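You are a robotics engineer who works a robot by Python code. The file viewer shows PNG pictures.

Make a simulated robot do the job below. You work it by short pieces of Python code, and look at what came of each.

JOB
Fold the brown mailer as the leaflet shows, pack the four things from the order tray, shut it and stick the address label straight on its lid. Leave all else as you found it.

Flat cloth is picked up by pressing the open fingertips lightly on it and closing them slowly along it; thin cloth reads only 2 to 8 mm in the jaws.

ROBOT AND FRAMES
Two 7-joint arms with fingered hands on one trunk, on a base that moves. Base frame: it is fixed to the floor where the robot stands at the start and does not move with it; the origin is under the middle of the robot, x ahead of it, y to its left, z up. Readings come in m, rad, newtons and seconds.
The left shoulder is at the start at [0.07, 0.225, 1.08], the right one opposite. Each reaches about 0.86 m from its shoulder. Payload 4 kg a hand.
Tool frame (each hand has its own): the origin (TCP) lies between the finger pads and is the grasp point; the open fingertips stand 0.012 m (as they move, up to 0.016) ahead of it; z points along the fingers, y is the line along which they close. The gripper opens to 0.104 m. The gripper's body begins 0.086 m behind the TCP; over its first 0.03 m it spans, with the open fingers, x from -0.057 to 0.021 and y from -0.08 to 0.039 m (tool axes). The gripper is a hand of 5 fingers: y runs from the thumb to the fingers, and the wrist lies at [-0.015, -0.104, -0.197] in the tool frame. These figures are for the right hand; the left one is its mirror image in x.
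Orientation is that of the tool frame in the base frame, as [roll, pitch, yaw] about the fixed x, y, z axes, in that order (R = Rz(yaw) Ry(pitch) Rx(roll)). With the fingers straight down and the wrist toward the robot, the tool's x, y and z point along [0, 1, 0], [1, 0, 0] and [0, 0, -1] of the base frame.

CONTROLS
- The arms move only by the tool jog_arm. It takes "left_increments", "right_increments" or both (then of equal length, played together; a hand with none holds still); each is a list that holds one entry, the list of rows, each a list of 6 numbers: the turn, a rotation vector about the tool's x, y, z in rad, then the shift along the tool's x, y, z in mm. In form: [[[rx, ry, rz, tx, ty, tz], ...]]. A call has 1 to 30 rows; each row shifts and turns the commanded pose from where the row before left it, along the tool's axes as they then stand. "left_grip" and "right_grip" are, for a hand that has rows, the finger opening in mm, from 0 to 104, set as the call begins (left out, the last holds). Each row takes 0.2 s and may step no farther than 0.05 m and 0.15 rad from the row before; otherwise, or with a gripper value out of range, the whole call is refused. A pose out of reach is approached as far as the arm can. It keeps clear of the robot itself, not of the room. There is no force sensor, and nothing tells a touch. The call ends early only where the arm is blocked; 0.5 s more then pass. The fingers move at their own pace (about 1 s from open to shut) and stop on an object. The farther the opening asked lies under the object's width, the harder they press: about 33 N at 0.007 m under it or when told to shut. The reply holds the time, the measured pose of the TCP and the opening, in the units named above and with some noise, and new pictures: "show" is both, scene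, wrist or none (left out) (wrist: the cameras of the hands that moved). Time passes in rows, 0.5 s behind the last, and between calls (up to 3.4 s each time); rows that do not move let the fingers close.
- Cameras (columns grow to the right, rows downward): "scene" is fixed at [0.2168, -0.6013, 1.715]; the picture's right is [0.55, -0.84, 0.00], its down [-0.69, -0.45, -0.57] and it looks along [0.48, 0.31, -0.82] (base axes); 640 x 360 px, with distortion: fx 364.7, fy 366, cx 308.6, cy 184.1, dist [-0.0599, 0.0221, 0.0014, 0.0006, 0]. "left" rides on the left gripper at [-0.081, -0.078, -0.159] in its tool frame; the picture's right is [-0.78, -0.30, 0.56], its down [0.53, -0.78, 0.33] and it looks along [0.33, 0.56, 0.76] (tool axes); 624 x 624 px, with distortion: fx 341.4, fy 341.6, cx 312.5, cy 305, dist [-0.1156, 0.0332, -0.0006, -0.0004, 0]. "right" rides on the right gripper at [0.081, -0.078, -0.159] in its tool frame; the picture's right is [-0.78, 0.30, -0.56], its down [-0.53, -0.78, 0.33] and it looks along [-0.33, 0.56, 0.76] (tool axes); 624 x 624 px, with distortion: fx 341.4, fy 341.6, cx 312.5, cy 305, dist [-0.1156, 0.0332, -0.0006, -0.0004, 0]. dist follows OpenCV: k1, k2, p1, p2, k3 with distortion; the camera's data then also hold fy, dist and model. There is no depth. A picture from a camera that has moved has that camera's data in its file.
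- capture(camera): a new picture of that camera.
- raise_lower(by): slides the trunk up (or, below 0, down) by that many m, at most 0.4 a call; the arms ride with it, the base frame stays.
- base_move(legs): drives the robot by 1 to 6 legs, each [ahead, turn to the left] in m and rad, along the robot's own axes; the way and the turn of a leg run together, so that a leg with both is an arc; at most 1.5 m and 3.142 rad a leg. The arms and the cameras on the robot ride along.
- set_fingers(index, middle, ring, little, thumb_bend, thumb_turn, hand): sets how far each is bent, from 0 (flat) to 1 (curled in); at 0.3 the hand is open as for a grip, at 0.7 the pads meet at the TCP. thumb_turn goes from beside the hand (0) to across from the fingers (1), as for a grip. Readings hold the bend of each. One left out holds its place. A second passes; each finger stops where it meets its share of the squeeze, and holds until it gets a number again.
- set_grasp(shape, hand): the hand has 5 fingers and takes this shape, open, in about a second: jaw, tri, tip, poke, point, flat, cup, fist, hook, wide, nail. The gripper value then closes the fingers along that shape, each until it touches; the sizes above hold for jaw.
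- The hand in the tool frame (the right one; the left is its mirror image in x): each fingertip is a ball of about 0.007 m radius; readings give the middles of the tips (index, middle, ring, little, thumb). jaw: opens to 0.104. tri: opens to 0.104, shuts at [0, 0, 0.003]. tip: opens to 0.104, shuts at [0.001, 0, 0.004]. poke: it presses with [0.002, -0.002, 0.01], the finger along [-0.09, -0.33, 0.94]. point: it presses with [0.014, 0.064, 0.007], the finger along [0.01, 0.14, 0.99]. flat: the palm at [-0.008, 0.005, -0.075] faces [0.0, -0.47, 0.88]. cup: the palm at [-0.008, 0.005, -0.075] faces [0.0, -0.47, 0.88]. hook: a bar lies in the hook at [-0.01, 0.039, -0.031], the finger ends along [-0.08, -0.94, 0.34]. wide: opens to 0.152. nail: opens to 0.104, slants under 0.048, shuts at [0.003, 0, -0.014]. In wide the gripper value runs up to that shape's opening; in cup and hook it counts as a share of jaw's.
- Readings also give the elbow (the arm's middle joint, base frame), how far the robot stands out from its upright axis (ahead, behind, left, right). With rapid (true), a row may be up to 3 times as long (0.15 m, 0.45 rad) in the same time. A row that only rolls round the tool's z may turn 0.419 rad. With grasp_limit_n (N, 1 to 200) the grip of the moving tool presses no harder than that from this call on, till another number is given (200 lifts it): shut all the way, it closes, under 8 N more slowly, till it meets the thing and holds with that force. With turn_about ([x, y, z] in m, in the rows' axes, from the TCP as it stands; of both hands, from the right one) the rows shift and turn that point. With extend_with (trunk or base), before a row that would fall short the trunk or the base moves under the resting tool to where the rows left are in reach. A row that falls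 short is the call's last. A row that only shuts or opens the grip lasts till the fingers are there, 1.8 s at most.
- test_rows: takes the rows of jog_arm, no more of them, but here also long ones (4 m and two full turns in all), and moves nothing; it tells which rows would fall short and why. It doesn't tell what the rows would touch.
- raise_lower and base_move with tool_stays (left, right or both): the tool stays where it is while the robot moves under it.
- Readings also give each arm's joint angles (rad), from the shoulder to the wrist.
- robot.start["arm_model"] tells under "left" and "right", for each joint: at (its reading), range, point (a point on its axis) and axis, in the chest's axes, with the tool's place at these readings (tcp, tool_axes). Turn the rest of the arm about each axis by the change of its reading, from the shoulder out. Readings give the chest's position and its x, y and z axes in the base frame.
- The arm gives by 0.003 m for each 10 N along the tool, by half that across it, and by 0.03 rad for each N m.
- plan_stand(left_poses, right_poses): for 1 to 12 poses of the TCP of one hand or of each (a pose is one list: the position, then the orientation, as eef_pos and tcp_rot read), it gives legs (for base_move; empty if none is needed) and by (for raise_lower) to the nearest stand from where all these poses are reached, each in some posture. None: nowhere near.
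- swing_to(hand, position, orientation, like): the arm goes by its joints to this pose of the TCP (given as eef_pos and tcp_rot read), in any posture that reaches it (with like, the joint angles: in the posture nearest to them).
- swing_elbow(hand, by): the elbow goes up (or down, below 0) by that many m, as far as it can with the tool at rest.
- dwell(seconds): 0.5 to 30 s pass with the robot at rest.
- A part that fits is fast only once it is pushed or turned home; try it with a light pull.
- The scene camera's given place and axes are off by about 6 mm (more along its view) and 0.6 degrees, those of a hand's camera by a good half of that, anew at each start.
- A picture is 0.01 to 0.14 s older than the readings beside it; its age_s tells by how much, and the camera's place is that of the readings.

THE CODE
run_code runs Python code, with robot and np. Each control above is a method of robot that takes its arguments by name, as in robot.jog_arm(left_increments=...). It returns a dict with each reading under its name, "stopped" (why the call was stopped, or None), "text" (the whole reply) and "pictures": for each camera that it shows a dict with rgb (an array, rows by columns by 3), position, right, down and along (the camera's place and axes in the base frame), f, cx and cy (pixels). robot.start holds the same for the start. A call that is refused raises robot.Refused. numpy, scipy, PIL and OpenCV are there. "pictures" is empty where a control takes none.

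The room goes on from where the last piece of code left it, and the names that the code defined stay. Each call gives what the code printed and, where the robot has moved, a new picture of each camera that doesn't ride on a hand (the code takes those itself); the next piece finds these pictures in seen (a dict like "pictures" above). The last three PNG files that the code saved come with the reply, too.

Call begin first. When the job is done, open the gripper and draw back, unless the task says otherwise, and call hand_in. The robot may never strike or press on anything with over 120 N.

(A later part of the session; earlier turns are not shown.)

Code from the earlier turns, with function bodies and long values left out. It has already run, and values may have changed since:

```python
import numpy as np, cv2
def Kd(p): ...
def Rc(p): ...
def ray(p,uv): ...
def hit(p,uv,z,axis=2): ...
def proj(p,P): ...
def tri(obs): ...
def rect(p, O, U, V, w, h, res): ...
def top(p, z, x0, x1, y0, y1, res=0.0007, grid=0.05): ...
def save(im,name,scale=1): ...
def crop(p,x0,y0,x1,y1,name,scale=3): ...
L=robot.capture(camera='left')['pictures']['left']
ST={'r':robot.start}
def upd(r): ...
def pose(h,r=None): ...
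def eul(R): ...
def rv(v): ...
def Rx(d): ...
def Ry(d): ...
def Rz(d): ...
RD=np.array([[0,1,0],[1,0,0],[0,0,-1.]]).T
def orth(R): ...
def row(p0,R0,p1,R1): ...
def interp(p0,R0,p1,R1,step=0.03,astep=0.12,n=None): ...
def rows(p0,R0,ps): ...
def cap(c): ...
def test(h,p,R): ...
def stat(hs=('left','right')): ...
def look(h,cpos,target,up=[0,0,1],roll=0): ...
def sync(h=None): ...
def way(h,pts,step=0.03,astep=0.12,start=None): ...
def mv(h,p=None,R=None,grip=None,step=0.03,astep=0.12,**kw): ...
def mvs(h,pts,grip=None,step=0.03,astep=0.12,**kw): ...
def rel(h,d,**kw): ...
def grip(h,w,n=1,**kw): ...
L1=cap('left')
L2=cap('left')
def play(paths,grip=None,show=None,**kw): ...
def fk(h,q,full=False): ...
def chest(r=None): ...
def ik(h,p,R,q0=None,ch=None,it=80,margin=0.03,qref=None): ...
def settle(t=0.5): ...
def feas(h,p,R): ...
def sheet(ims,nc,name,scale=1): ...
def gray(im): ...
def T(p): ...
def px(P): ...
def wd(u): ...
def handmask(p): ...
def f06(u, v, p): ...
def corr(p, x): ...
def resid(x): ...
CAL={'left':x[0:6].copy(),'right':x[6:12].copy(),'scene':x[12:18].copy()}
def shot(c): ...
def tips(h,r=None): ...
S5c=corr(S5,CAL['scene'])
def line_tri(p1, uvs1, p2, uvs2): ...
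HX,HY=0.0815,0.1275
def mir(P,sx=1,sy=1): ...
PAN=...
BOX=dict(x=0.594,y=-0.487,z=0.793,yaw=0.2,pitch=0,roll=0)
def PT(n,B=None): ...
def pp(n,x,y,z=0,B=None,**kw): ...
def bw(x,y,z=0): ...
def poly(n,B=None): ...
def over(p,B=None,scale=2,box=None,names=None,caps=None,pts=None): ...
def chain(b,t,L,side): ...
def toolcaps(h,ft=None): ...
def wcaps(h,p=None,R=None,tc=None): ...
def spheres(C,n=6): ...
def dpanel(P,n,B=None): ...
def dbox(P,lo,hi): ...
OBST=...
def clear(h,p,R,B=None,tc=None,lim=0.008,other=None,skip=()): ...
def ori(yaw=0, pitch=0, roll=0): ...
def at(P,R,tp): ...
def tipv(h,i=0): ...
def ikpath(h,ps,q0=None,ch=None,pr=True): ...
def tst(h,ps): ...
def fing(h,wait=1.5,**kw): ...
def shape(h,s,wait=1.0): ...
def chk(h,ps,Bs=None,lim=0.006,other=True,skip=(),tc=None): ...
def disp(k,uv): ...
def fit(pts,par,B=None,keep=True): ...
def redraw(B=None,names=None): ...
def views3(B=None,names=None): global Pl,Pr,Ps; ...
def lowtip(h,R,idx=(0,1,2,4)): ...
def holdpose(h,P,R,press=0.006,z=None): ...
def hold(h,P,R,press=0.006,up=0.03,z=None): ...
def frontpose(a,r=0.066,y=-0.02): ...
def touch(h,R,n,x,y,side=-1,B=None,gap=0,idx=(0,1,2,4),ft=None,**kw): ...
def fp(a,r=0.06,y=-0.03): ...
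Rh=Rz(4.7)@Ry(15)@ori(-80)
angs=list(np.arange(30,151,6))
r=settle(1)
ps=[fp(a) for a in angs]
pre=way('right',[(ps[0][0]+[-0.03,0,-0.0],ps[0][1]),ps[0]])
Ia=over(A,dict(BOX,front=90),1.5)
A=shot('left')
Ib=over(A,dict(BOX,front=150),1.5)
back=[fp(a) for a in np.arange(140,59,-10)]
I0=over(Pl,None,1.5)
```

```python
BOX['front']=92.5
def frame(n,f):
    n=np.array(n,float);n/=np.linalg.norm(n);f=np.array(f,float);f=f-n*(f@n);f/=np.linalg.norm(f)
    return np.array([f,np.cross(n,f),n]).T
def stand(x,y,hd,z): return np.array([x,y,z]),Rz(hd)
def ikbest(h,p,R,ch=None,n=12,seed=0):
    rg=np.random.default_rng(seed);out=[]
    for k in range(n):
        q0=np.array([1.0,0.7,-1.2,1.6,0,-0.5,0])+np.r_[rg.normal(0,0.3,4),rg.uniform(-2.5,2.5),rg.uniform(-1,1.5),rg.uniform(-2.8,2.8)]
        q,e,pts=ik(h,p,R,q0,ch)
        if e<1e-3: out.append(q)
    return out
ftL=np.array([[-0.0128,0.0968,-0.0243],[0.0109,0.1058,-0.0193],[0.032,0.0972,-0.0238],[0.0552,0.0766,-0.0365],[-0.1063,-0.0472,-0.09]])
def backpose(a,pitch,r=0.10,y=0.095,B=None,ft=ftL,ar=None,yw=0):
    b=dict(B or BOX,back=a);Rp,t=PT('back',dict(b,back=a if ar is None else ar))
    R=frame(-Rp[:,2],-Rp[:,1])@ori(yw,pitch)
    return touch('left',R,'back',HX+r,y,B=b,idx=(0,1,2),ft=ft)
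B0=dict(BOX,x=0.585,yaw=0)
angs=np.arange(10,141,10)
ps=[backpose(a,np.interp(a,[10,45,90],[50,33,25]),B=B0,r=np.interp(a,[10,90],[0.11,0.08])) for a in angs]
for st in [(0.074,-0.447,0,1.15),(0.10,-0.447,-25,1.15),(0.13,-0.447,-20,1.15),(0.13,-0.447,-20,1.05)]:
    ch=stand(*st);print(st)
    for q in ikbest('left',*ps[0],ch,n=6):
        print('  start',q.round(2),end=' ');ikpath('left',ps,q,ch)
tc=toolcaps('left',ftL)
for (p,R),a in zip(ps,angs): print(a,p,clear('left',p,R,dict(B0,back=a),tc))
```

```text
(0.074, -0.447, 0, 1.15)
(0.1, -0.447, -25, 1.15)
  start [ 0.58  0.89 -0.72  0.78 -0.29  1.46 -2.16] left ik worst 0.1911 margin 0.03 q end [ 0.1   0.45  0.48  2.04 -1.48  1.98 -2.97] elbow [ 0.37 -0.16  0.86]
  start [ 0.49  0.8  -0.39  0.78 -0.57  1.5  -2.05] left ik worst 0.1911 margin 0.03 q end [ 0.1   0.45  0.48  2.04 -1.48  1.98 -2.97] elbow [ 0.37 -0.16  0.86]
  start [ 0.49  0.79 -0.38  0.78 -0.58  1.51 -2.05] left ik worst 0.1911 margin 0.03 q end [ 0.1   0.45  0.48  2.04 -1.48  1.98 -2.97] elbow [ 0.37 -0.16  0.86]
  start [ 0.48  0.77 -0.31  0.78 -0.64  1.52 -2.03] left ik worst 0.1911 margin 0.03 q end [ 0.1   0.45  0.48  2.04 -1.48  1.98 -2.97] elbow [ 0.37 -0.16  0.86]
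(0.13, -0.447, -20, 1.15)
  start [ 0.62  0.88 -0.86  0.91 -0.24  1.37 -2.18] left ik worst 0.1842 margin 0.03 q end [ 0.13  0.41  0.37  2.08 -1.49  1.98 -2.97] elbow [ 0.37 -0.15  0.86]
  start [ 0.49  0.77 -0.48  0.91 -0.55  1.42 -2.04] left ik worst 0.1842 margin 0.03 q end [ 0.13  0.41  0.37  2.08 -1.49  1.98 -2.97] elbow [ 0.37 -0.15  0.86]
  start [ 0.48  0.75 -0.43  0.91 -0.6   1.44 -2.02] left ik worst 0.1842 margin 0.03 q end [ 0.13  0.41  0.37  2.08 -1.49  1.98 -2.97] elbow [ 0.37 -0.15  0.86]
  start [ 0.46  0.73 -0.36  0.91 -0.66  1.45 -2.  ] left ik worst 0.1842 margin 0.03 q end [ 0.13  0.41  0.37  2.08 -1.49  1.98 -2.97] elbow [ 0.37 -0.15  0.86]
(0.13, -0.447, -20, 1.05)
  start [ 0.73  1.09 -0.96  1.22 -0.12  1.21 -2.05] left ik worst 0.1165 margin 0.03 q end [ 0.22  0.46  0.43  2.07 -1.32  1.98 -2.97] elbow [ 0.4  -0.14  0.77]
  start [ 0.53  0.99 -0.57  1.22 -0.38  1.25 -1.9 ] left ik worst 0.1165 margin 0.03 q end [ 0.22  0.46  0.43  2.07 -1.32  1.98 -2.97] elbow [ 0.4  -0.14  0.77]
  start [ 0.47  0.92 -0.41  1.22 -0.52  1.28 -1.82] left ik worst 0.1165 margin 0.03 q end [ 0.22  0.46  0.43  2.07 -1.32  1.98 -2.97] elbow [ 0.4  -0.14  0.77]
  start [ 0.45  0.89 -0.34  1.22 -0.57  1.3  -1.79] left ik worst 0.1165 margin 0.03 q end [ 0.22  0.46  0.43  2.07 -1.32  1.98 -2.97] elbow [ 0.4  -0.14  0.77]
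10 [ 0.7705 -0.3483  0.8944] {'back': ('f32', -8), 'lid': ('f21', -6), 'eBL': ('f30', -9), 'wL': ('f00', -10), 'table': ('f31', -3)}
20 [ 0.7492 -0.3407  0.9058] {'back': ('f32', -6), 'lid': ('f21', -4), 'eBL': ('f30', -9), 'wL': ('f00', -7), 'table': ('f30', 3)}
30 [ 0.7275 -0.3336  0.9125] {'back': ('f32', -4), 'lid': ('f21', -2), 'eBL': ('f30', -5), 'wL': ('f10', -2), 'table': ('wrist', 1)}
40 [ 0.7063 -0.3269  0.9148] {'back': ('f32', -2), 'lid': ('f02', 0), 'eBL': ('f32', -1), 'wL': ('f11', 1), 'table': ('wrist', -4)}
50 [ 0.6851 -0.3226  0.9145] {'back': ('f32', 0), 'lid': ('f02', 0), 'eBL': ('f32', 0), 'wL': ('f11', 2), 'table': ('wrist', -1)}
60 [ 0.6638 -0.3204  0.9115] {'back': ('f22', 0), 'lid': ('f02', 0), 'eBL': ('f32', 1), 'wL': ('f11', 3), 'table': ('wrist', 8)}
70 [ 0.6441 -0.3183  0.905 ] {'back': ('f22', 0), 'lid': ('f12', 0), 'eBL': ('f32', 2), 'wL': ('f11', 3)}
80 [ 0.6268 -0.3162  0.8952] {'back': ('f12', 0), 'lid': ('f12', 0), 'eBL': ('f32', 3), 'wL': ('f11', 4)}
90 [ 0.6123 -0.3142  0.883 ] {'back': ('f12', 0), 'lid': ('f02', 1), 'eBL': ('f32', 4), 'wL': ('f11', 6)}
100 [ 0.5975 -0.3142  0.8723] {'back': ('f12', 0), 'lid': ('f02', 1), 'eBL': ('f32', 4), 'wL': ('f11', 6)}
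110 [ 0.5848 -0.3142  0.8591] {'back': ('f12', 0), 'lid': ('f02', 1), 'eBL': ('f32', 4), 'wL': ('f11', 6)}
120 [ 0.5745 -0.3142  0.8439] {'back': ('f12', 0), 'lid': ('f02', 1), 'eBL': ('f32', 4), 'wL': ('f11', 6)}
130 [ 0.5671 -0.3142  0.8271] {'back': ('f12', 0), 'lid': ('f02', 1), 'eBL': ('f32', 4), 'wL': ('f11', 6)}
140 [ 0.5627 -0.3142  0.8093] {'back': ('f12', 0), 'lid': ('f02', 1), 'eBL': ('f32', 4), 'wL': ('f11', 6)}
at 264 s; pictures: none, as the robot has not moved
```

```python
def hdir(d,m):
    d=np.array(d,float);d/=np.linalg.norm(d);m=np.array(m,float);m=m-d*(m@d);m/=np.linalg.norm(m)
    a=np.array([0,0.777,0.629]);a/=np.linalg.norm(a);b=np.array([0,-a[2],a[1]])
    return np.array([d,m,np.cross(d,m)]).T@np.array([a,b,np.cross(a,b)])
def bdir(v,B=None): return Rz((B or BOX)['yaw'])@np.array(v,float)
def armcaps(h,q,ch=None):
    c,C=ch or chest();P,Q,pts,ax=fk(h,q,True);pts=pts@C.T+c
    return [(pts[1],pts[3],0.055,'upper'),(pts[3],pts[5],0.042,'fore')]
def armchk(h,Q,Bs=None,ch=None,lim=0.02):
    worst={}
    for i,q in enumerate(Q):
        B=None if Bs is None else (Bs[i] if isinstance(Bs,list) else Bs)
        P,r,nm=spheres(armcaps(h,q,ch),10)
        ds={n:dpanel(P,n,B)-r for n in PAN};ds.update({n:dbox(P,*b)-r for n,b in OBST.items()})
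        for n,d in ds.items():
            k=d.argmin()
            if d[k]<lim and (n not in worst or d[k]*1000<worst[n][1]): worst[n]=(str(nm[k]),round(float(d[k])*1000),i)
    print(h,'arm near:',worst)
def back1(a,B=None,r=0.10,y=0.095,ft=ftL):
    b=dict(B or BOX,back=a)
    d=[np.interp(a,[15,60,100],[0,-0.03,-0.1]),-1,np.interp(a,[15,35,100],[-0.2,-0.05,-0.05])]
    ro=np.radians(np.interp(a,[15,60,100],[0,20,45]))
    R=hdir(bdir(d,b),bdir([-np.sin(ro),0,-np.cos(ro)],b))
    return touch('left',R,'back',HX+r,y,B=b,idx=(0,),ft=ft)
angs=np.arange(10,111,10)
ps=[back1(a,B0) for a in angs]
for (p,R),a in zip(ps,angs): print(a,p,clear('left',p,R,dict(B0,back=a),tc))
for st in [(0.10,-0.447,-20,1.15),(0.13,-0.447,-20,1.15),(0.13,-0.447,-20,1.1)]:
    ch=stand(*st);print(st)
    for q in ikbest('left',*ps[0],ch,n=6):
        print('  start',q.round(2),end=' ');w,m,Q=ikpath('left',ps,q,ch)
    armchk('left',Q,[dict(B0,back=a) for a in angs],ch)
    ikpath('right',[(np.array([0.51,-0.49,z]),RD) for z in (0.86,0.9,0.95)]+[(np.array([0.60,-0.40,0.80]),ori(30))],None,ch)
```

```text
10 [ 0.7792 -0.3209  0.736 ] {'lid': ('f02', -7), 'wL': ('f10', -10), 'iL': ('t2', 2), 'table': ('t2', -6)}
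20 [ 0.7731 -0.3233  0.7501] {'lid': ('f02', -8), 'wL': ('f10', -7)}
30 [ 0.7612 -0.3286  0.7609] {'lid': ('f01', -10), 'wL': ('f01', -9)}
40 [ 0.7465 -0.3314  0.7735] {'lid': ('f01', -8), 'wL': ('f00', -10)}
50 [ 0.7293 -0.3312  0.7873] {'lid': ('f01', -6), 'wL': ('f00', -8)}
60 [ 0.7101 -0.331   0.7993] {'lid': ('f01', -3), 'wL': ('f00', -4)}
70 [ 0.6874 -0.3305  0.8101] {'lid': ('f01', 0), 'wL': ('f01', 0)}
80 [ 0.6638 -0.3298  0.819 ] {'lid': ('f02', 0), 'wL': ('f01', 3)}
90 [ 0.6398 -0.3289  0.8259] {'lid': ('f02', 0), 'wL': ('f01', 6)}
100 [ 0.6161 -0.3278  0.8305] {'lid': ('f02', 0)}
110 [ 0.5989 -0.3278  0.8273] {'lid': ('f02', 0)}
(0.1, -0.447, -20, 1.15)
  start [ 1.07  0.7  -1.77  0.43 -0.04  1.33  1.06] left ik worst 0.0001 margin 0.39 q end [ 1.18  1.15 -1.89  1.3   0.    1.24  1.72] elbow [ 0.47 -0.03  1.09]
  start [ 1.21  0.64 -2.47  0.43 -2.54 -1.37 -2.21] left ik worst 0.0002 margin 0.03 q end [ 1.56  1.01 -2.54  1.3  -2.77 -1.29 -1.67] elbow [ 0.51 -0.07  1.13]
  start [ 1.16  0.68 -2.16  0.43 -2.82 -1.34 -2.16] left ik worst 0.0001 margin 0.03 q end [ 1.51  1.04 -2.44  1.3  -2.83 -1.27 -1.62] elbow [ 0.5  -0.06  1.12]
  start [ 0.9   0.68 -1.02  0.43 -0.71  1.38  1.2 ] left ik worst 0.0001 margin 0.39 q end [ 0.61  1.12 -1.03  1.3  -0.41  1.3   1.98] elbow [ 0.44 -0.02  1.02]
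  start [ 0.97  0.7  -1.34  0.43 -0.42  1.35  1.14] left ik worst 0.0 margin 0.39 q end [ 0.85  1.16 -1.4   1.3  -0.23  1.26  1.87] elbow [ 0.45 -0.02  1.05]
  start [ 1.15  0.68 -2.12  0.43  0.28  1.34  0.99] left ik worst 0.0001 margin 0.26 q end [ 1.44  1.08 -2.3   1.3   0.22  1.26  1.58] elbow [ 0.5  -0.05  1.11]
left arm near: {'leaflet': ('fore', 19, 3)}
right ik worst 0.0001 margin 0.03 q end [ 0.95 -0.09 -1.36  1.46  0.56 -1.18  0.6 ] elbow [ 0.36 -0.73  0.96]
(0.13, -0.447, -20, 1.15)
  start [ 1.08  0.87 -1.75  0.77 -0.06  1.15  1.06] left ik worst 0.0 margin 0.67 q end [ 1.17  1.22 -1.89  1.43 -0.01  1.17  1.7 ] elbow [ 0.49 -0.02  1.09]
  start [ 1.34  0.76 -2.49  0.77 -2.58 -1.21 -2.32] left ik worst 0.0002 margin 0.03 q end [ 1.59  1.09 -2.54  1.43 -2.82 -1.21 -1.68] elbow [ 0.52 -0.05  1.14]
  start [ 1.25  0.82 -2.21  0.77 -2.83 -1.17 -2.23] left ik worst 0.0001 margin 0.03 q end [ 1.58  1.09 -2.52  1.43 -2.83 -1.21 -1.67] elbow [ 0.52 -0.04  1.13]
  start [ 0.78  0.84 -1.02  0.77 -0.65  1.23  1.27] left ik worst 0.0 margin 0.71 q end [ 0.57  1.2  -1.07  1.43 -0.35  1.22  1.94] elbow [ 0.45 -0.    1.04]
  start [ 0.9   0.87 -1.33  0.77 -0.4   1.18  1.18] left ik worst 0.0 margin 0.74 q end [ 0.82  1.23 -1.42  1.43 -0.2   1.19  1.83] elbow [ 0.47 -0.01  1.06]
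  start [ 1.22  0.84 -2.12  0.77  0.24  1.16  0.94] left ik worst 0.0 margin 0.25 q end [ 1.46  1.15 -2.31  1.43  0.19  1.19  1.55] elbow [ 0.51 -0.03  1.12]
left arm near: {'leaflet': ('fore', 17, 3)}
right ik worst 0.0001 margin 0.03 q end [ 1.03 -0.03 -1.5   1.58  0.59 -1.17  0.77] elbow [ 0.39 -0.75  0.98]
(0.13, -0.447, -20, 1.1)
  start [ 1.18  0.98 -1.76  0.96 -0.13  1.09  1.16] left ik worst 0.0 margin 0.68 q end [ 1.28  1.3  -1.89  1.55 -0.07  1.16  1.82] elbow [0.47 0.   1.06]
  start [ 1.51  0.86 -2.49  0.96 -2.69 -1.13 -2.26] left ik worst 0.0193 margin 0.03 q end [ 1.69  1.13 -2.54  1.49 -2.83 -1.22 -1.6 ] elbow [ 0.52 -0.04  1.1 ]
  start [ 1.45  0.9  -2.33  0.96 -2.83 -1.11 -2.19] left ik worst 0.0193 margin 0.03 q end [ 1.69  1.13 -2.54  1.49 -2.83 -1.22 -1.6 ] elbow [ 0.52 -0.04  1.1 ]
  start [ 0.81  0.94 -1.02  0.96 -0.66  1.18  1.39] left ik worst 0.0001 margin 0.76 q end [ 0.63  1.29 -1.07  1.55 -0.32  1.19  2.02] elbow [0.45 0.01 1.02]
  start [ 0.96  0.98 -1.33  0.96 -0.43  1.13  1.3 ] left ik worst 0.0001 margin 0.8 q end [ 0.91  1.31 -1.42  1.55 -0.21  1.17  1.93] elbow [0.46 0.01 1.04]
  start [ 1.46  0.89 -2.37  0.96  0.35  1.12  0.93] left ik worst 0.0001 margin 0.03 q end [ 1.75  1.19 -2.54  1.55  0.21  1.17  1.61] elbow [ 0.5  -0.02  1.11]
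left arm near: {'leaflet': ('fore', 16, 3)}
right ik worst 0.0001 margin 0.03 q end [ 1.17 -0.03 -1.5   1.65  0.71 -1.22  0.83] elbow [ 0.41 -0.76  0.97]
at 264 s; pictures: none, as the robot has not moved
```

```python
rel('left',[0,0,0.03],step=0.01)
play({'left':way('left',[([0.60,-0.42,0.95],ori(-60)),([0.55,-0.22,0.95],ori(-45,10))]),'right':way('right',[([0.42,-0.60,0.92],ori(15,30)),([0.48,-0.62,0.97],ori(0,10))])})
r=upd(robot.base_move(legs=[[0.04,0],[0,-0.35]]));sync()
r=upd(robot.raise_lower(by=-0.04));sync();stat()
shape('right','tri');grip('right',40,n=4)
fing('left',index=0,middle=0,ring=0,little=0,thumb_bend=0,thumb_turn=0,wait=3)
print(ST['r']['left_fingertips'],ST['r']['right_fingertips'])
views3()
```

```text
NOTE right hand out of reach, approached as far as the arm can row 6 (row 6: joint 4 at its end (1 is at the shoulder); short by 0.02 m and 0.105 rad)
left [ 0.6214 -0.5686  0.91  ] [ 3.117 -0.001  0.213] w 0.0 q [ 1.646  0.661 -1.925  1.834  1.388 -0.599  0.246] elb [0.5743, -0.164, 1.2012]
right [ 0.3969 -0.6986  0.865 ] [ 2.503 -0.006  1.515] w 0.0002 q [ 0.091  1.117 -1.243  2.491 -0.934 -1.052  1.587] elb [0.0283, -0.9555, 1.0252]
t 271.7 base [0.1123, -0.4451, -0.343] chest [0.1121, -0.443, 1.186]
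[[-0.0107, 0.088, -0.0161], [0.01, 0.1061, -0.0192], [0.033, 0.0973, -0.0232], [0.0541, 0.0759, -0.0357], [-0.1064, -0.045, -0.0888]] [[0.0087, 0.0277, 0.0045], [-0.0087, 0.0269, 0.0044], [-0.0251, -0.0078, -0.0541], [-0.0364, -0.0079, -0.0617], [-0.0003, -0.0283, 0.0031]]
at 281 s; pictures: scene, hands.png, scn.png
```

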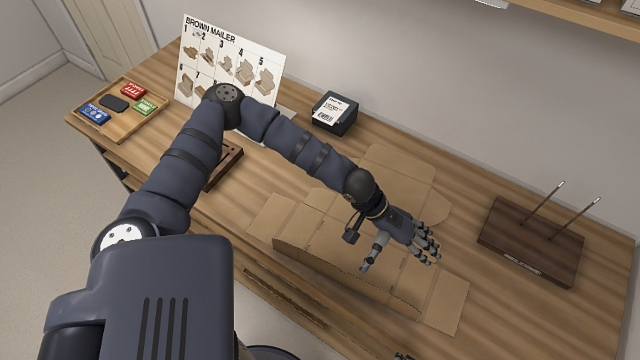

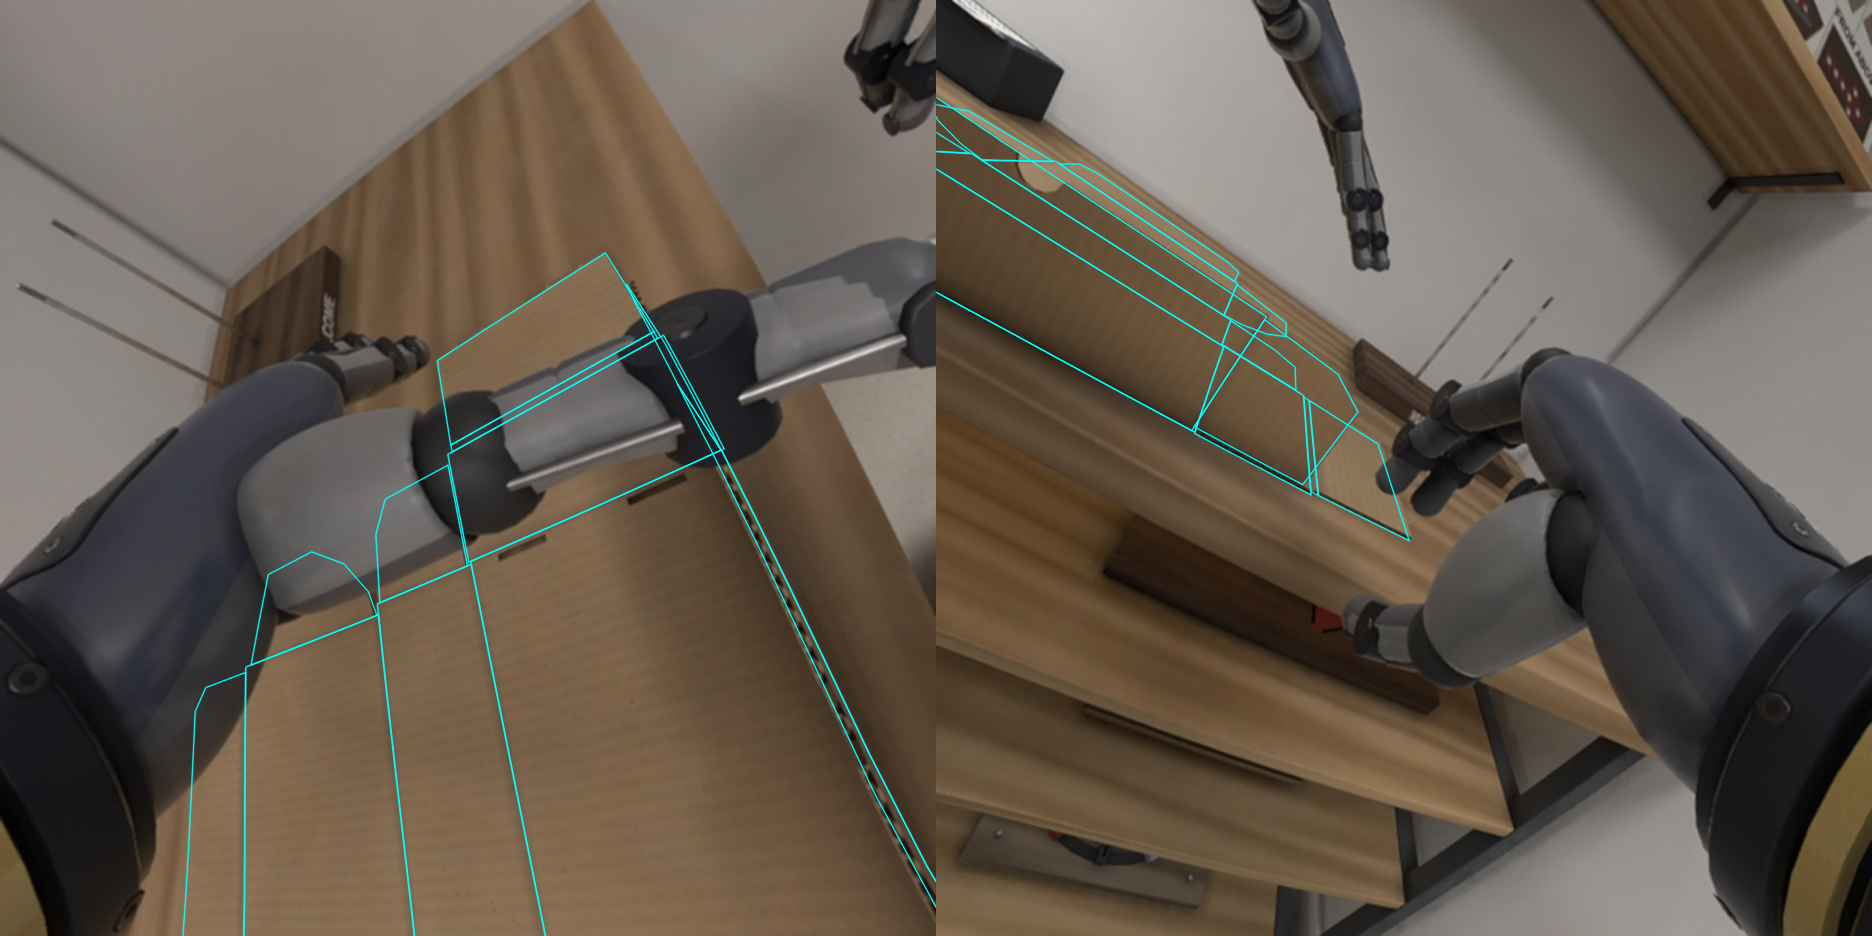

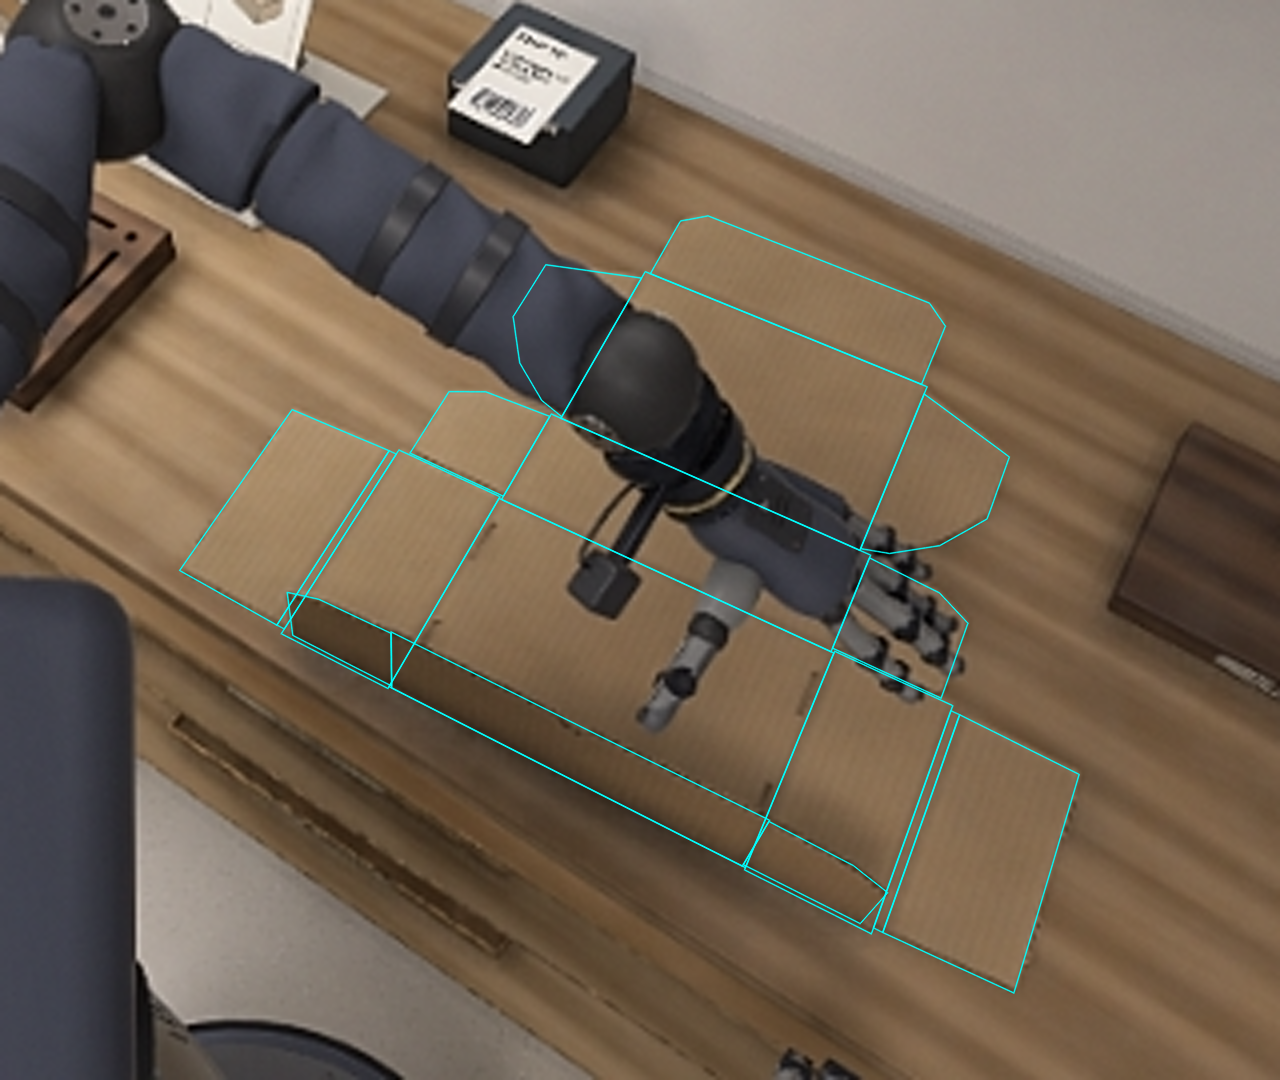

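```python
_play=play
def play(paths,grip=None,show=None,allow=False,**kw):
    r=_play(paths,grip=grip,show=show,**kw)
    if not ST['ok'] and not allow: raise RuntimeError('move ended early')
    return r
def swing(h,p,R,like=None):
    a=dict(hand=h,position=[float(v) for v in p],orientation=eul(R))
    if like is not None: a['like']=[float(v) for v in like]
    r=upd(robot.swing_to(**a));settle();sync(h);print(h,'swung, err',(pose(h)[0]-p).round(4),np.array(ST['r'][h+'_joint angles']))
    if r.get('stopped'): raise RuntimeError('swing stopped')
mv('left',[0.60,-0.42,1.0],ori(-78,5))
Rs=hdir([0.2,-1,-0.2],[0,0,-1]);ps_=np.array([0.63,-0.30,0.98])
q,e,_=ik('left',ps_,Rs,[0.9,1.1,-1.3,1.3,-0.3,1.2,1.2]);print(q,e)
swing('left',ps_,Rs,q)
# right hand over the front wall
Rp=Rz(BOX['yaw'])@ori(0,3);pf=pp('front',-HX-0.055,-0.0)
path=way('right',[([0.47,-0.62,0.90],ori(5,12)),(pf+[0,0,0.065],Rp)])
chk('right',path);tst('right',path+way('right',[pf],start=path[-1]))
```

```text
[ 0.9733  1.6268 -1.256   1.9609 -0.4468  0.6621  1.6892] 7.762929961711435e-05
left swung, err [ 0.0007  0.0017 -0.0002] [ 1.398  1.632 -1.665  1.963 -0.476  0.675  1.714]
right near: {}
right right hand would fall short: row 1, 2, 3, 4, 5 (row 1: joint 4 at its end (1 is at the shoulder); short by 0.018 m and 0.07 rad; another posture of the arm reaches the last pose; with extend_with the robot looks for a place from which the rows are in reach)
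at 286 s; pictures: scene
```

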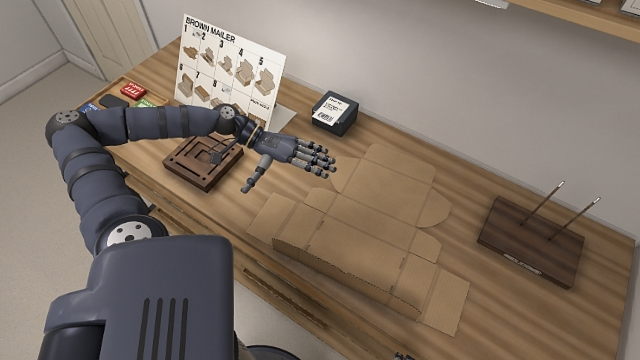

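```python
path=way('right',[[0.44,-0.55,0.87],([0.46,-0.52,0.92],ori(5,20)),(pf+[0,0,0.065],Rp)])
chk('right',path)
path2=way('right',[pf],start=path[-1],step=0.015);chk('right',path2)
if tst('right',path+path2):
    play({'right':path+path2})
    r=grip('right',0,n=3,grasp_limit_n=15);r=settle(1)
    print(r['right_gripper_width'],r['right_fingertips'])
    views3()
```

```text
right near: {}
right near: {'front': ('f21', 0, 4)}
right right hand would fall short: row 7, 8, 9, 10, 11, 12 (row 7: the arm would meet the robot's body; short by 0.021 m and 0.105 rad; another posture of the arm reaches the last pose; with extend_with the robot looks for a place from which the rows are in reach)
at 286 s; pictures: scene
```

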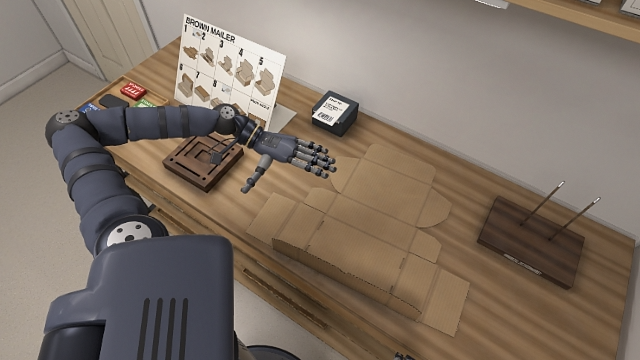

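```python
path=way('right',[[0.45,-0.70,0.87],([0.53,-0.68,0.93],ori(5,15)),(pf+[0,0,0.065],Rp)])
chk('right',path)
path2=way('right',[pf],start=path[-1],step=0.015);chk('right',path2)
if tst('right',path+path2):
    play({'right':path+path2})
    r=grip('right',0,n=3,grasp_limit_n=15);r=settle(1)
    print(r['right_gripper_width'],r['right_fingertips']);stat()
    views3()
```

```text
right near: {}
right near: {'front': ('f21', 0, 4)}
right every row is in reach
0.0 [[0.0095, 0.0053, 0.0033], [-0.0143, 0.0046, 0.0043], [-0.0252, -0.0063, -0.0649], [-0.0366, -0.0061, -0.0698], [-0.0023, -0.0068, 0.0035]]
left [ 0.6309 -0.2982  0.9796] [2.649 0.002 0.199] w 0.1674 q [ 1.398  1.632 -1.665  1.963 -0.476  0.675  1.714] elb [0.3648, 0.0592, 1.1836]
right [ 0.5263 -0.4957  0.8467] [3.088 0.    1.661] w 0.0 q [ 0.819  0.216 -1.388  2.018  0.246 -1.56   1.112] elb [0.3162, -0.8097, 0.9626]
t 293.7 base [0.1123, -0.4451, -0.343] chest [0.1135, -0.4428, 1.1855]
at 294 s; pictures: scene, hands.png, scn.png
```

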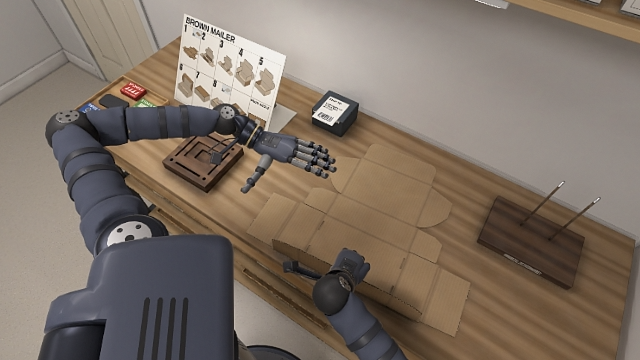

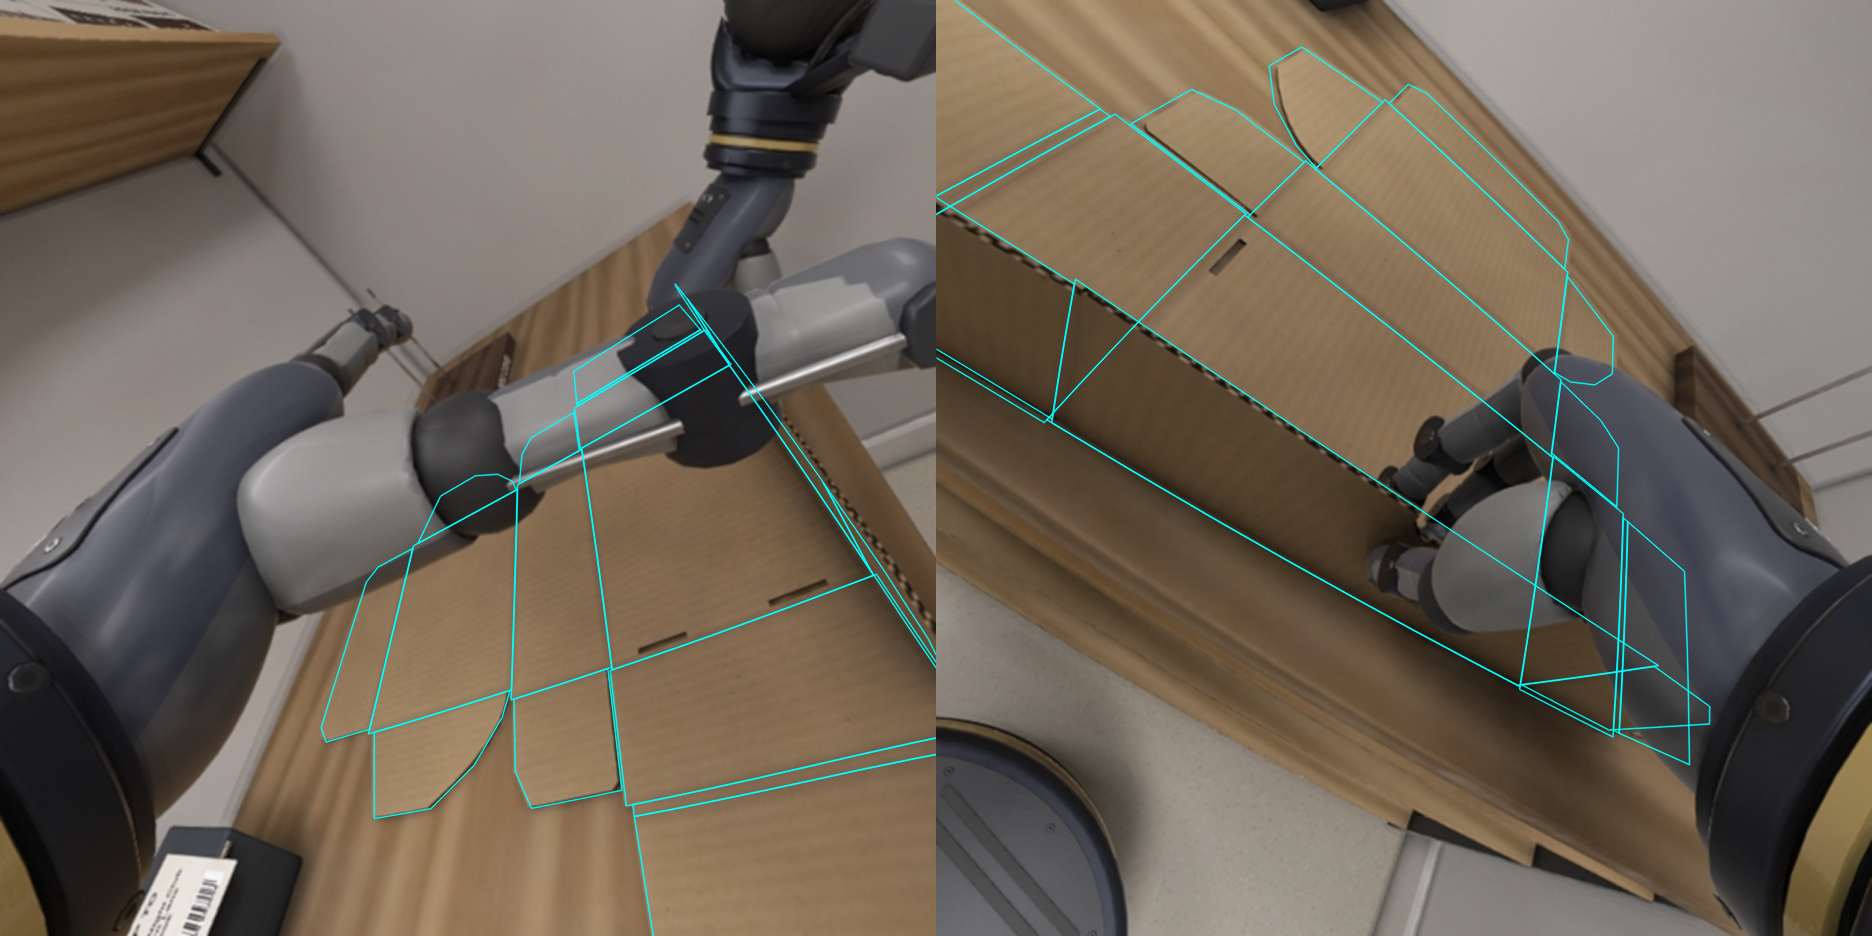

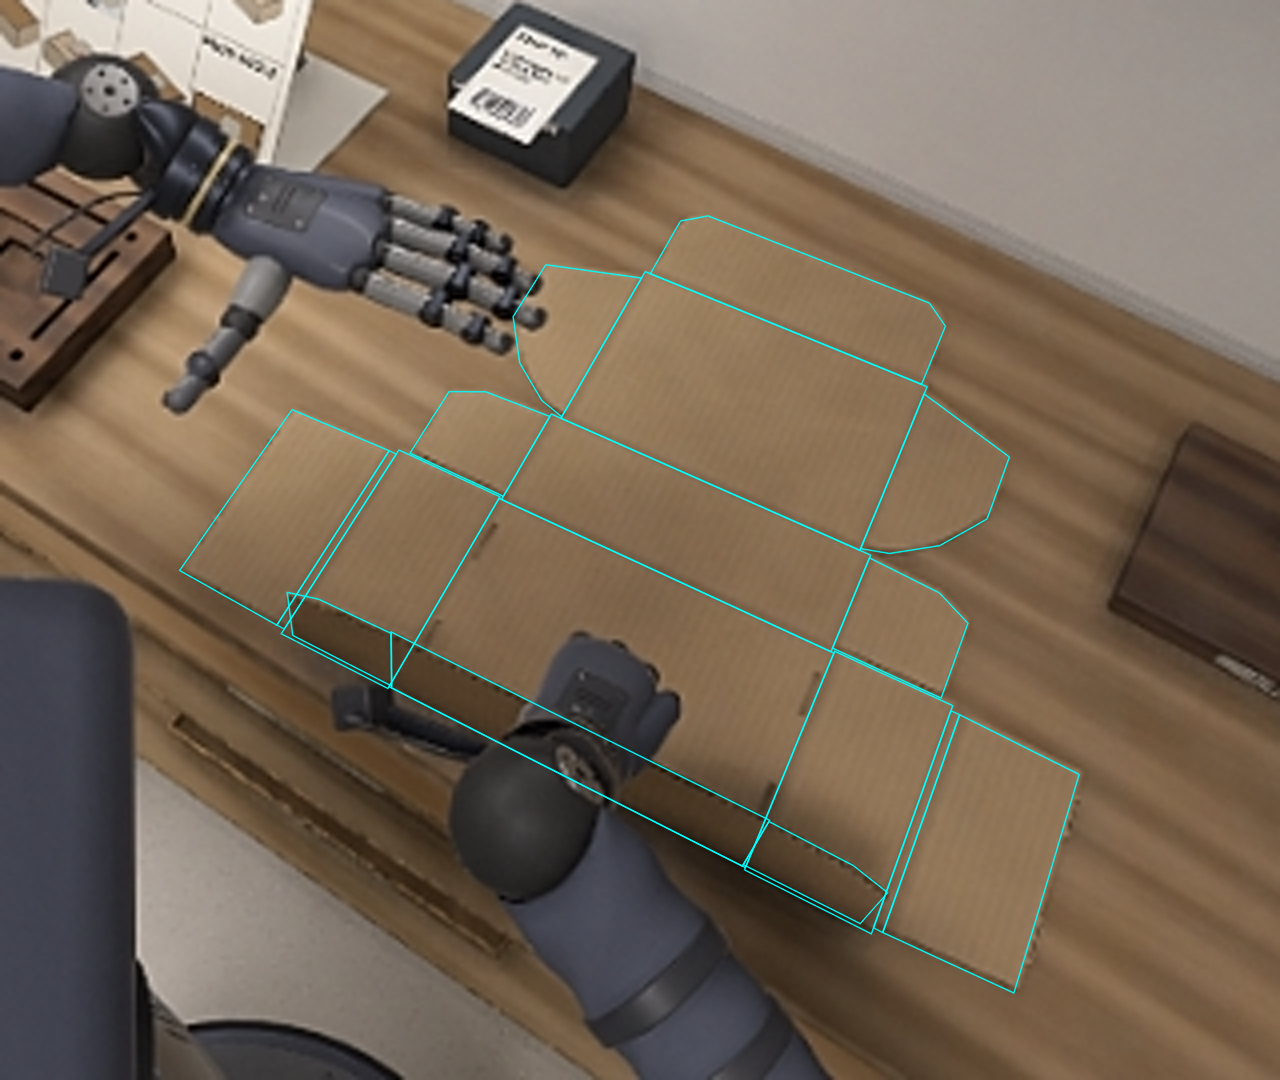

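```python
L1c,L2c=corr(L1,CAL['left']),corr(L2,CAL['left']);Lc=corr(L,CAL['left'])
print('block near corner top',tri([(S5c,(206,186)),(Lc,(450,375))]))
print('block right corner top',tri([(S5c,(243,149)),(Lc,(372,248)),(L1c,(588,349))]))
print('leaflet bottom right',tri([(S5c,(264,146)),(Lc,(386,213)),(L1c,(575,315))]))
print('leaflet top right',tri([(S5c,(286,56)),(Lc,(238,12))]))
print('welcome',hit(S5c,[(477,240),(571,289)],0.792))
B0=dict(BOX,x=0.587,y=-0.497,yaw=0)
pf0=pp('front',-HX-0.055,0,B=B0);Rp0=ori(0,3)
mv('right',pf+[0,0,0.01],step=0.005)
mv('right',pf0+[0,0,0.02],Rp0,step=0.005,astep=0.03)
mv('right',pf0+[0,0,0.09],step=0.01);settle()
BOX.update(B0)
views3(dict(BOX,z=0.793+0.075,pitch=10,front=82))
```

```text
block near corner top (array([ 0.5414, -0.025 ,  0.8284]), [1.8621975704568399, 5.611670440436578])
block right corner top (array([ 0.7226, -0.0209,  0.8228]), [1.3122856089408161, 3.057711999842211, 3.6650554318660977])
leaflet bottom right (array([ 0.7806, -0.0566,  0.7963]), [0.4615740309926831, 1.4091067886533721, 1.442575047063981])
leaflet top right (array([ 0.9284, -0.0573,  1.0545]), [0.4358120848601484, 1.1075768202341452])
welcome [[ 0.8382 -0.7579  0.792 ]
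 [ 0.8373 -1.0157  0.792 ]]
at 298 s; pictures: scene, hands.png, scn.png
```

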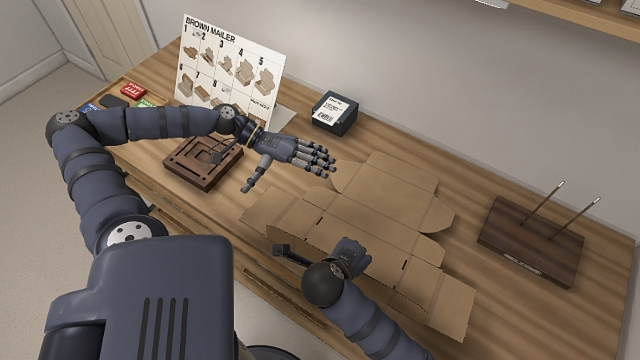

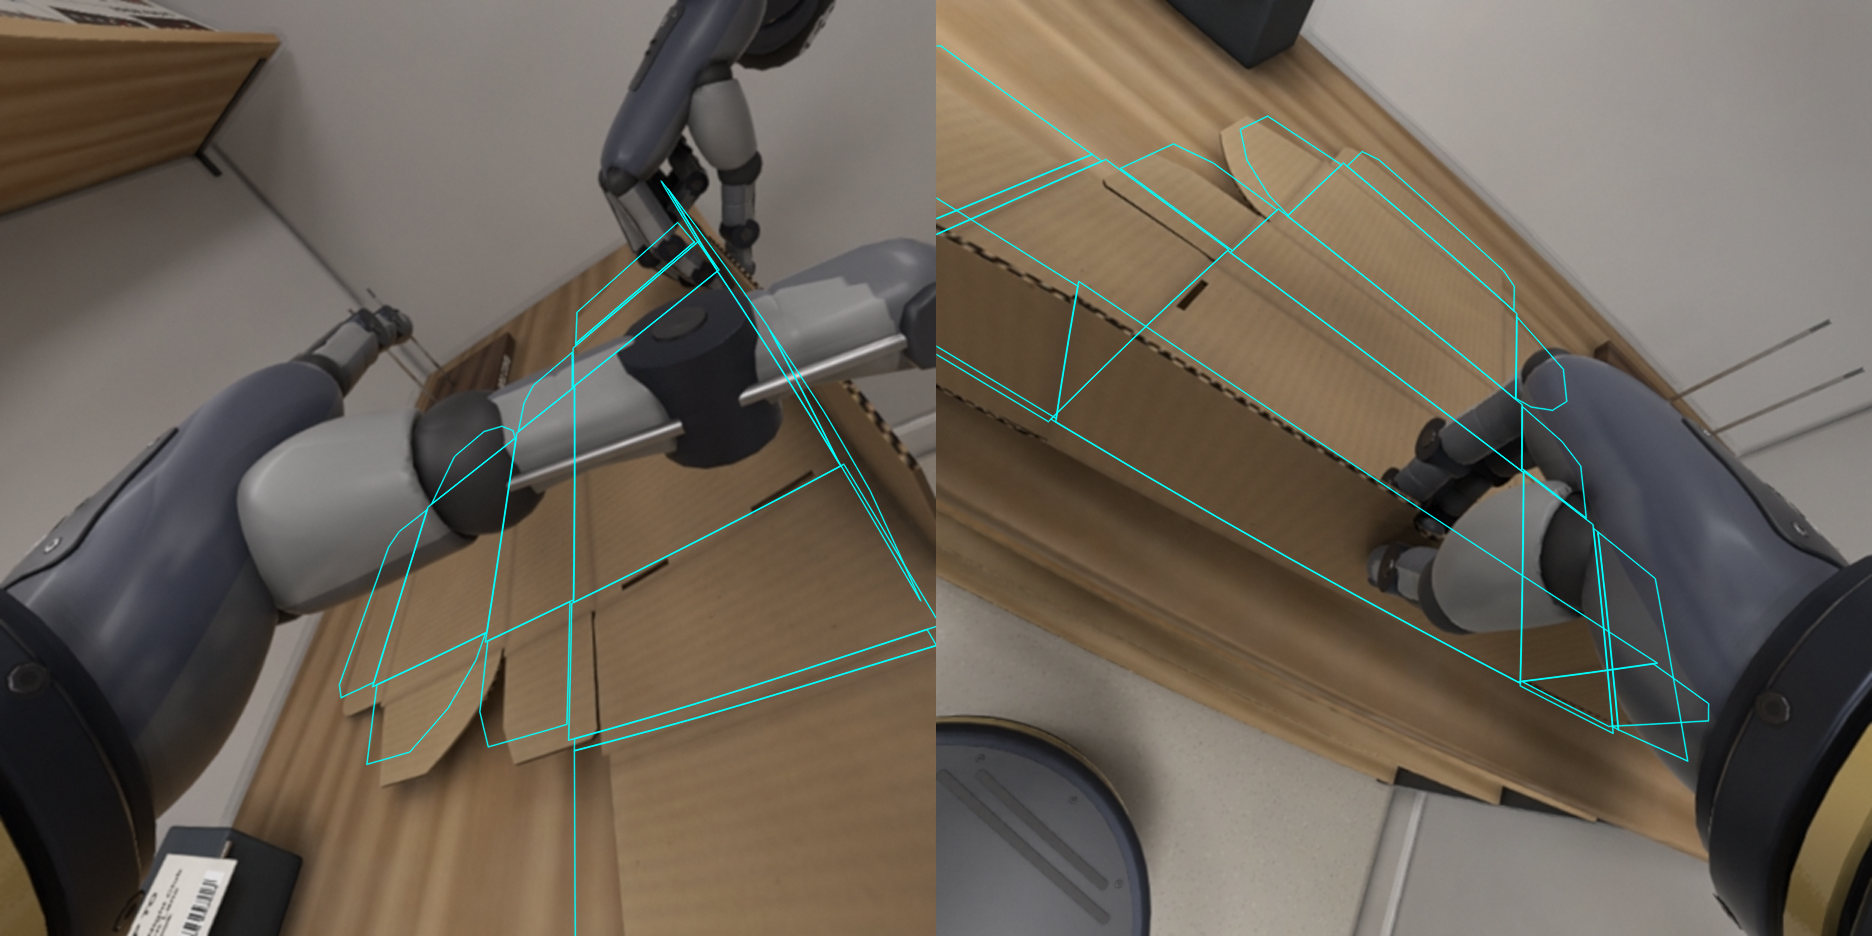

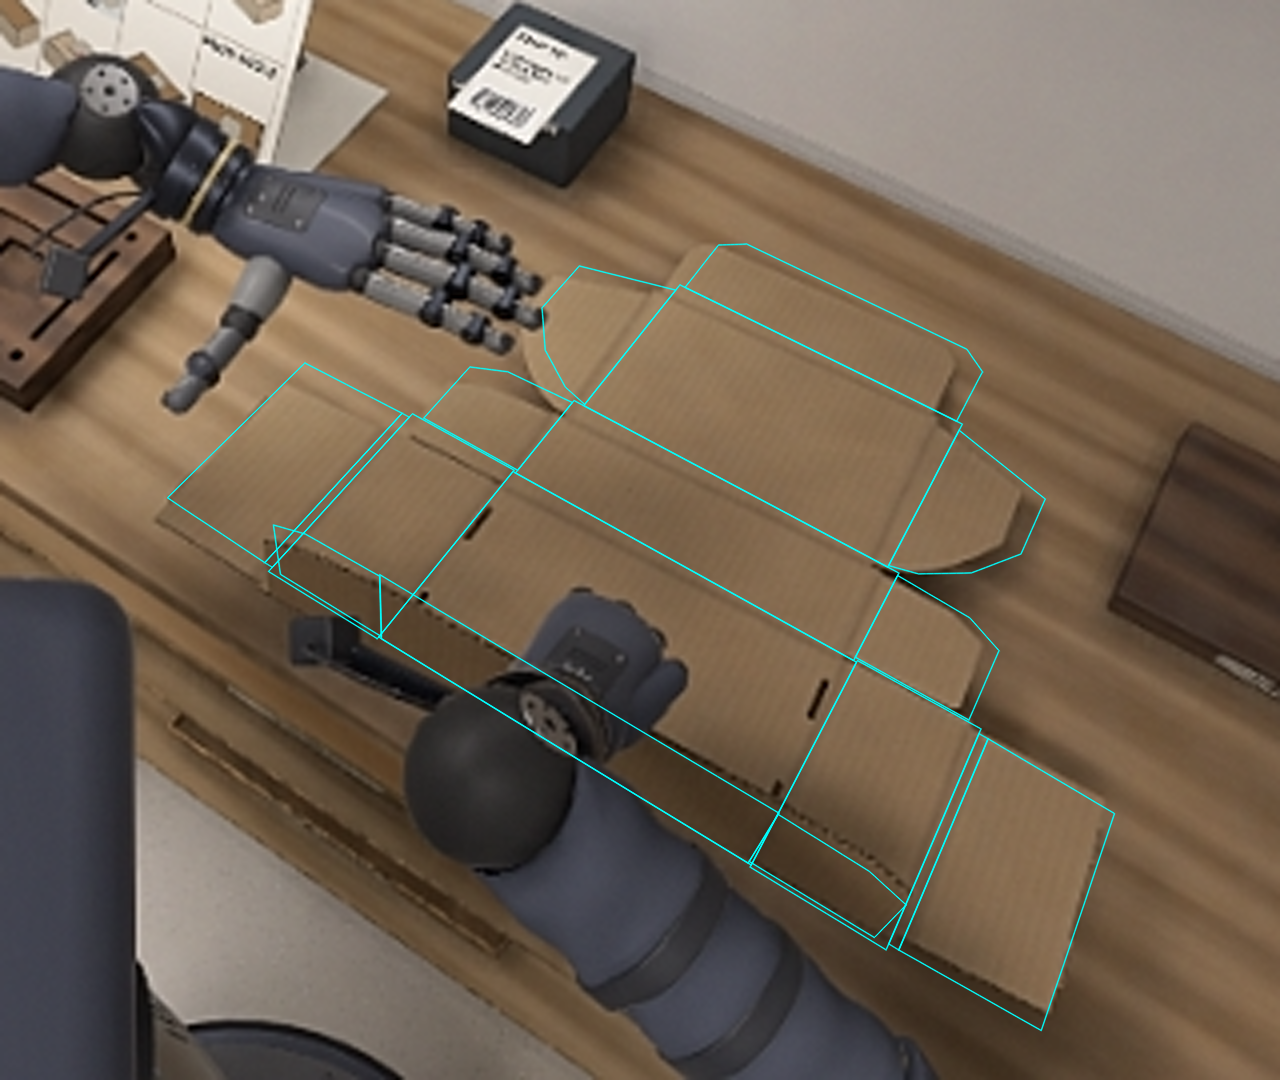

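```python
OBST['block']=((0.535,-0.03,0.79),(0.73,0.17,0.83))
OBST['leaflet']=((0.775,-0.06,0.79),(0.95,0.38,0.88));OBST['leaflet2']=((0.825,-0.06,0.88),(0.95,0.38,0.97));OBST['leaflet3']=((0.875,-0.06,0.97),(0.95,0.38,1.065))
OBST['welcome']=((0.835,-1.02,0.79),(1.0,-0.755,0.83))
Bt=fit([('h',(645,574),'floor',(.043,.122)),('h',(782,491),'floor',(-.043,.122)),('h',(1192,296),'floor',(.043,.122)),('s',(478,524),'floor',(.043,.122)),('s',(818,700),'floor',(.043,-.122)),
   ('s',(157,519),'iL',(-.076,.299)),('s',(1047,1012),'iR',(-.076,-.299)),
   ('h',(381,787),'wL',(.291,.191)),('h',(427,774),'wL',(.232,.191)),('h',(1248,116),'wL',(.291,.191)),('h',(1221,134),'wL',(.232,.191)),('h',(503,652),'lid',(.166,.1175)),('h',(1266,218),'lid',(.166,.1175)),
   ('s',(1022,488),'wR',(.291,-.191)),('h',(515,763),'eBL',(.146,.2025)),('s',(264,541),'eFL',(-.146,.2025))],
   ['x','y','z','yaw','pitch','roll','back','lid','front'],dict(BOX,z=0.86,pitch=10,front=85),keep=False)
redraw(Bt)
for n,xy in [('back',(.1645,.1255)),('wL',(.195,.167)),('wL',(.232,.191)),('wL',(.291,.191)),('tuck',(.4,0)),('iL',(.076,.299)),('eBL',(.146,.2025))]: print(n,pp(n,*xy,B=Bt))
```

```text
{'x': 0.583, 'y': -0.4956, 'z': 0.8639, 'yaw': 2.8, 'pitch': 12.3, 'roll': 0.1, 'back': 1.3, 'lid': 1.6, 'front': 80.9} res [0.6 1.5 2.2 0.1 0.2 1.  1.  0.7 1.3 3.9 4.3 3.9 2.5 0.4 0.1 0.3]
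back [ 0.7378 -0.3624  0.8309]
wL [ 0.7659 -0.3195  0.826 ]
wL [ 0.8012 -0.2937  0.82  ]
wL [ 0.8593 -0.2909  0.8104]
tuck [ 0.976  -0.4764  0.7922]
iL [ 0.6427 -0.1933  0.8482]
eBL [ 0.716  -0.2864  0.8346]
at 298 s; pictures: hands.png, scn.png
```

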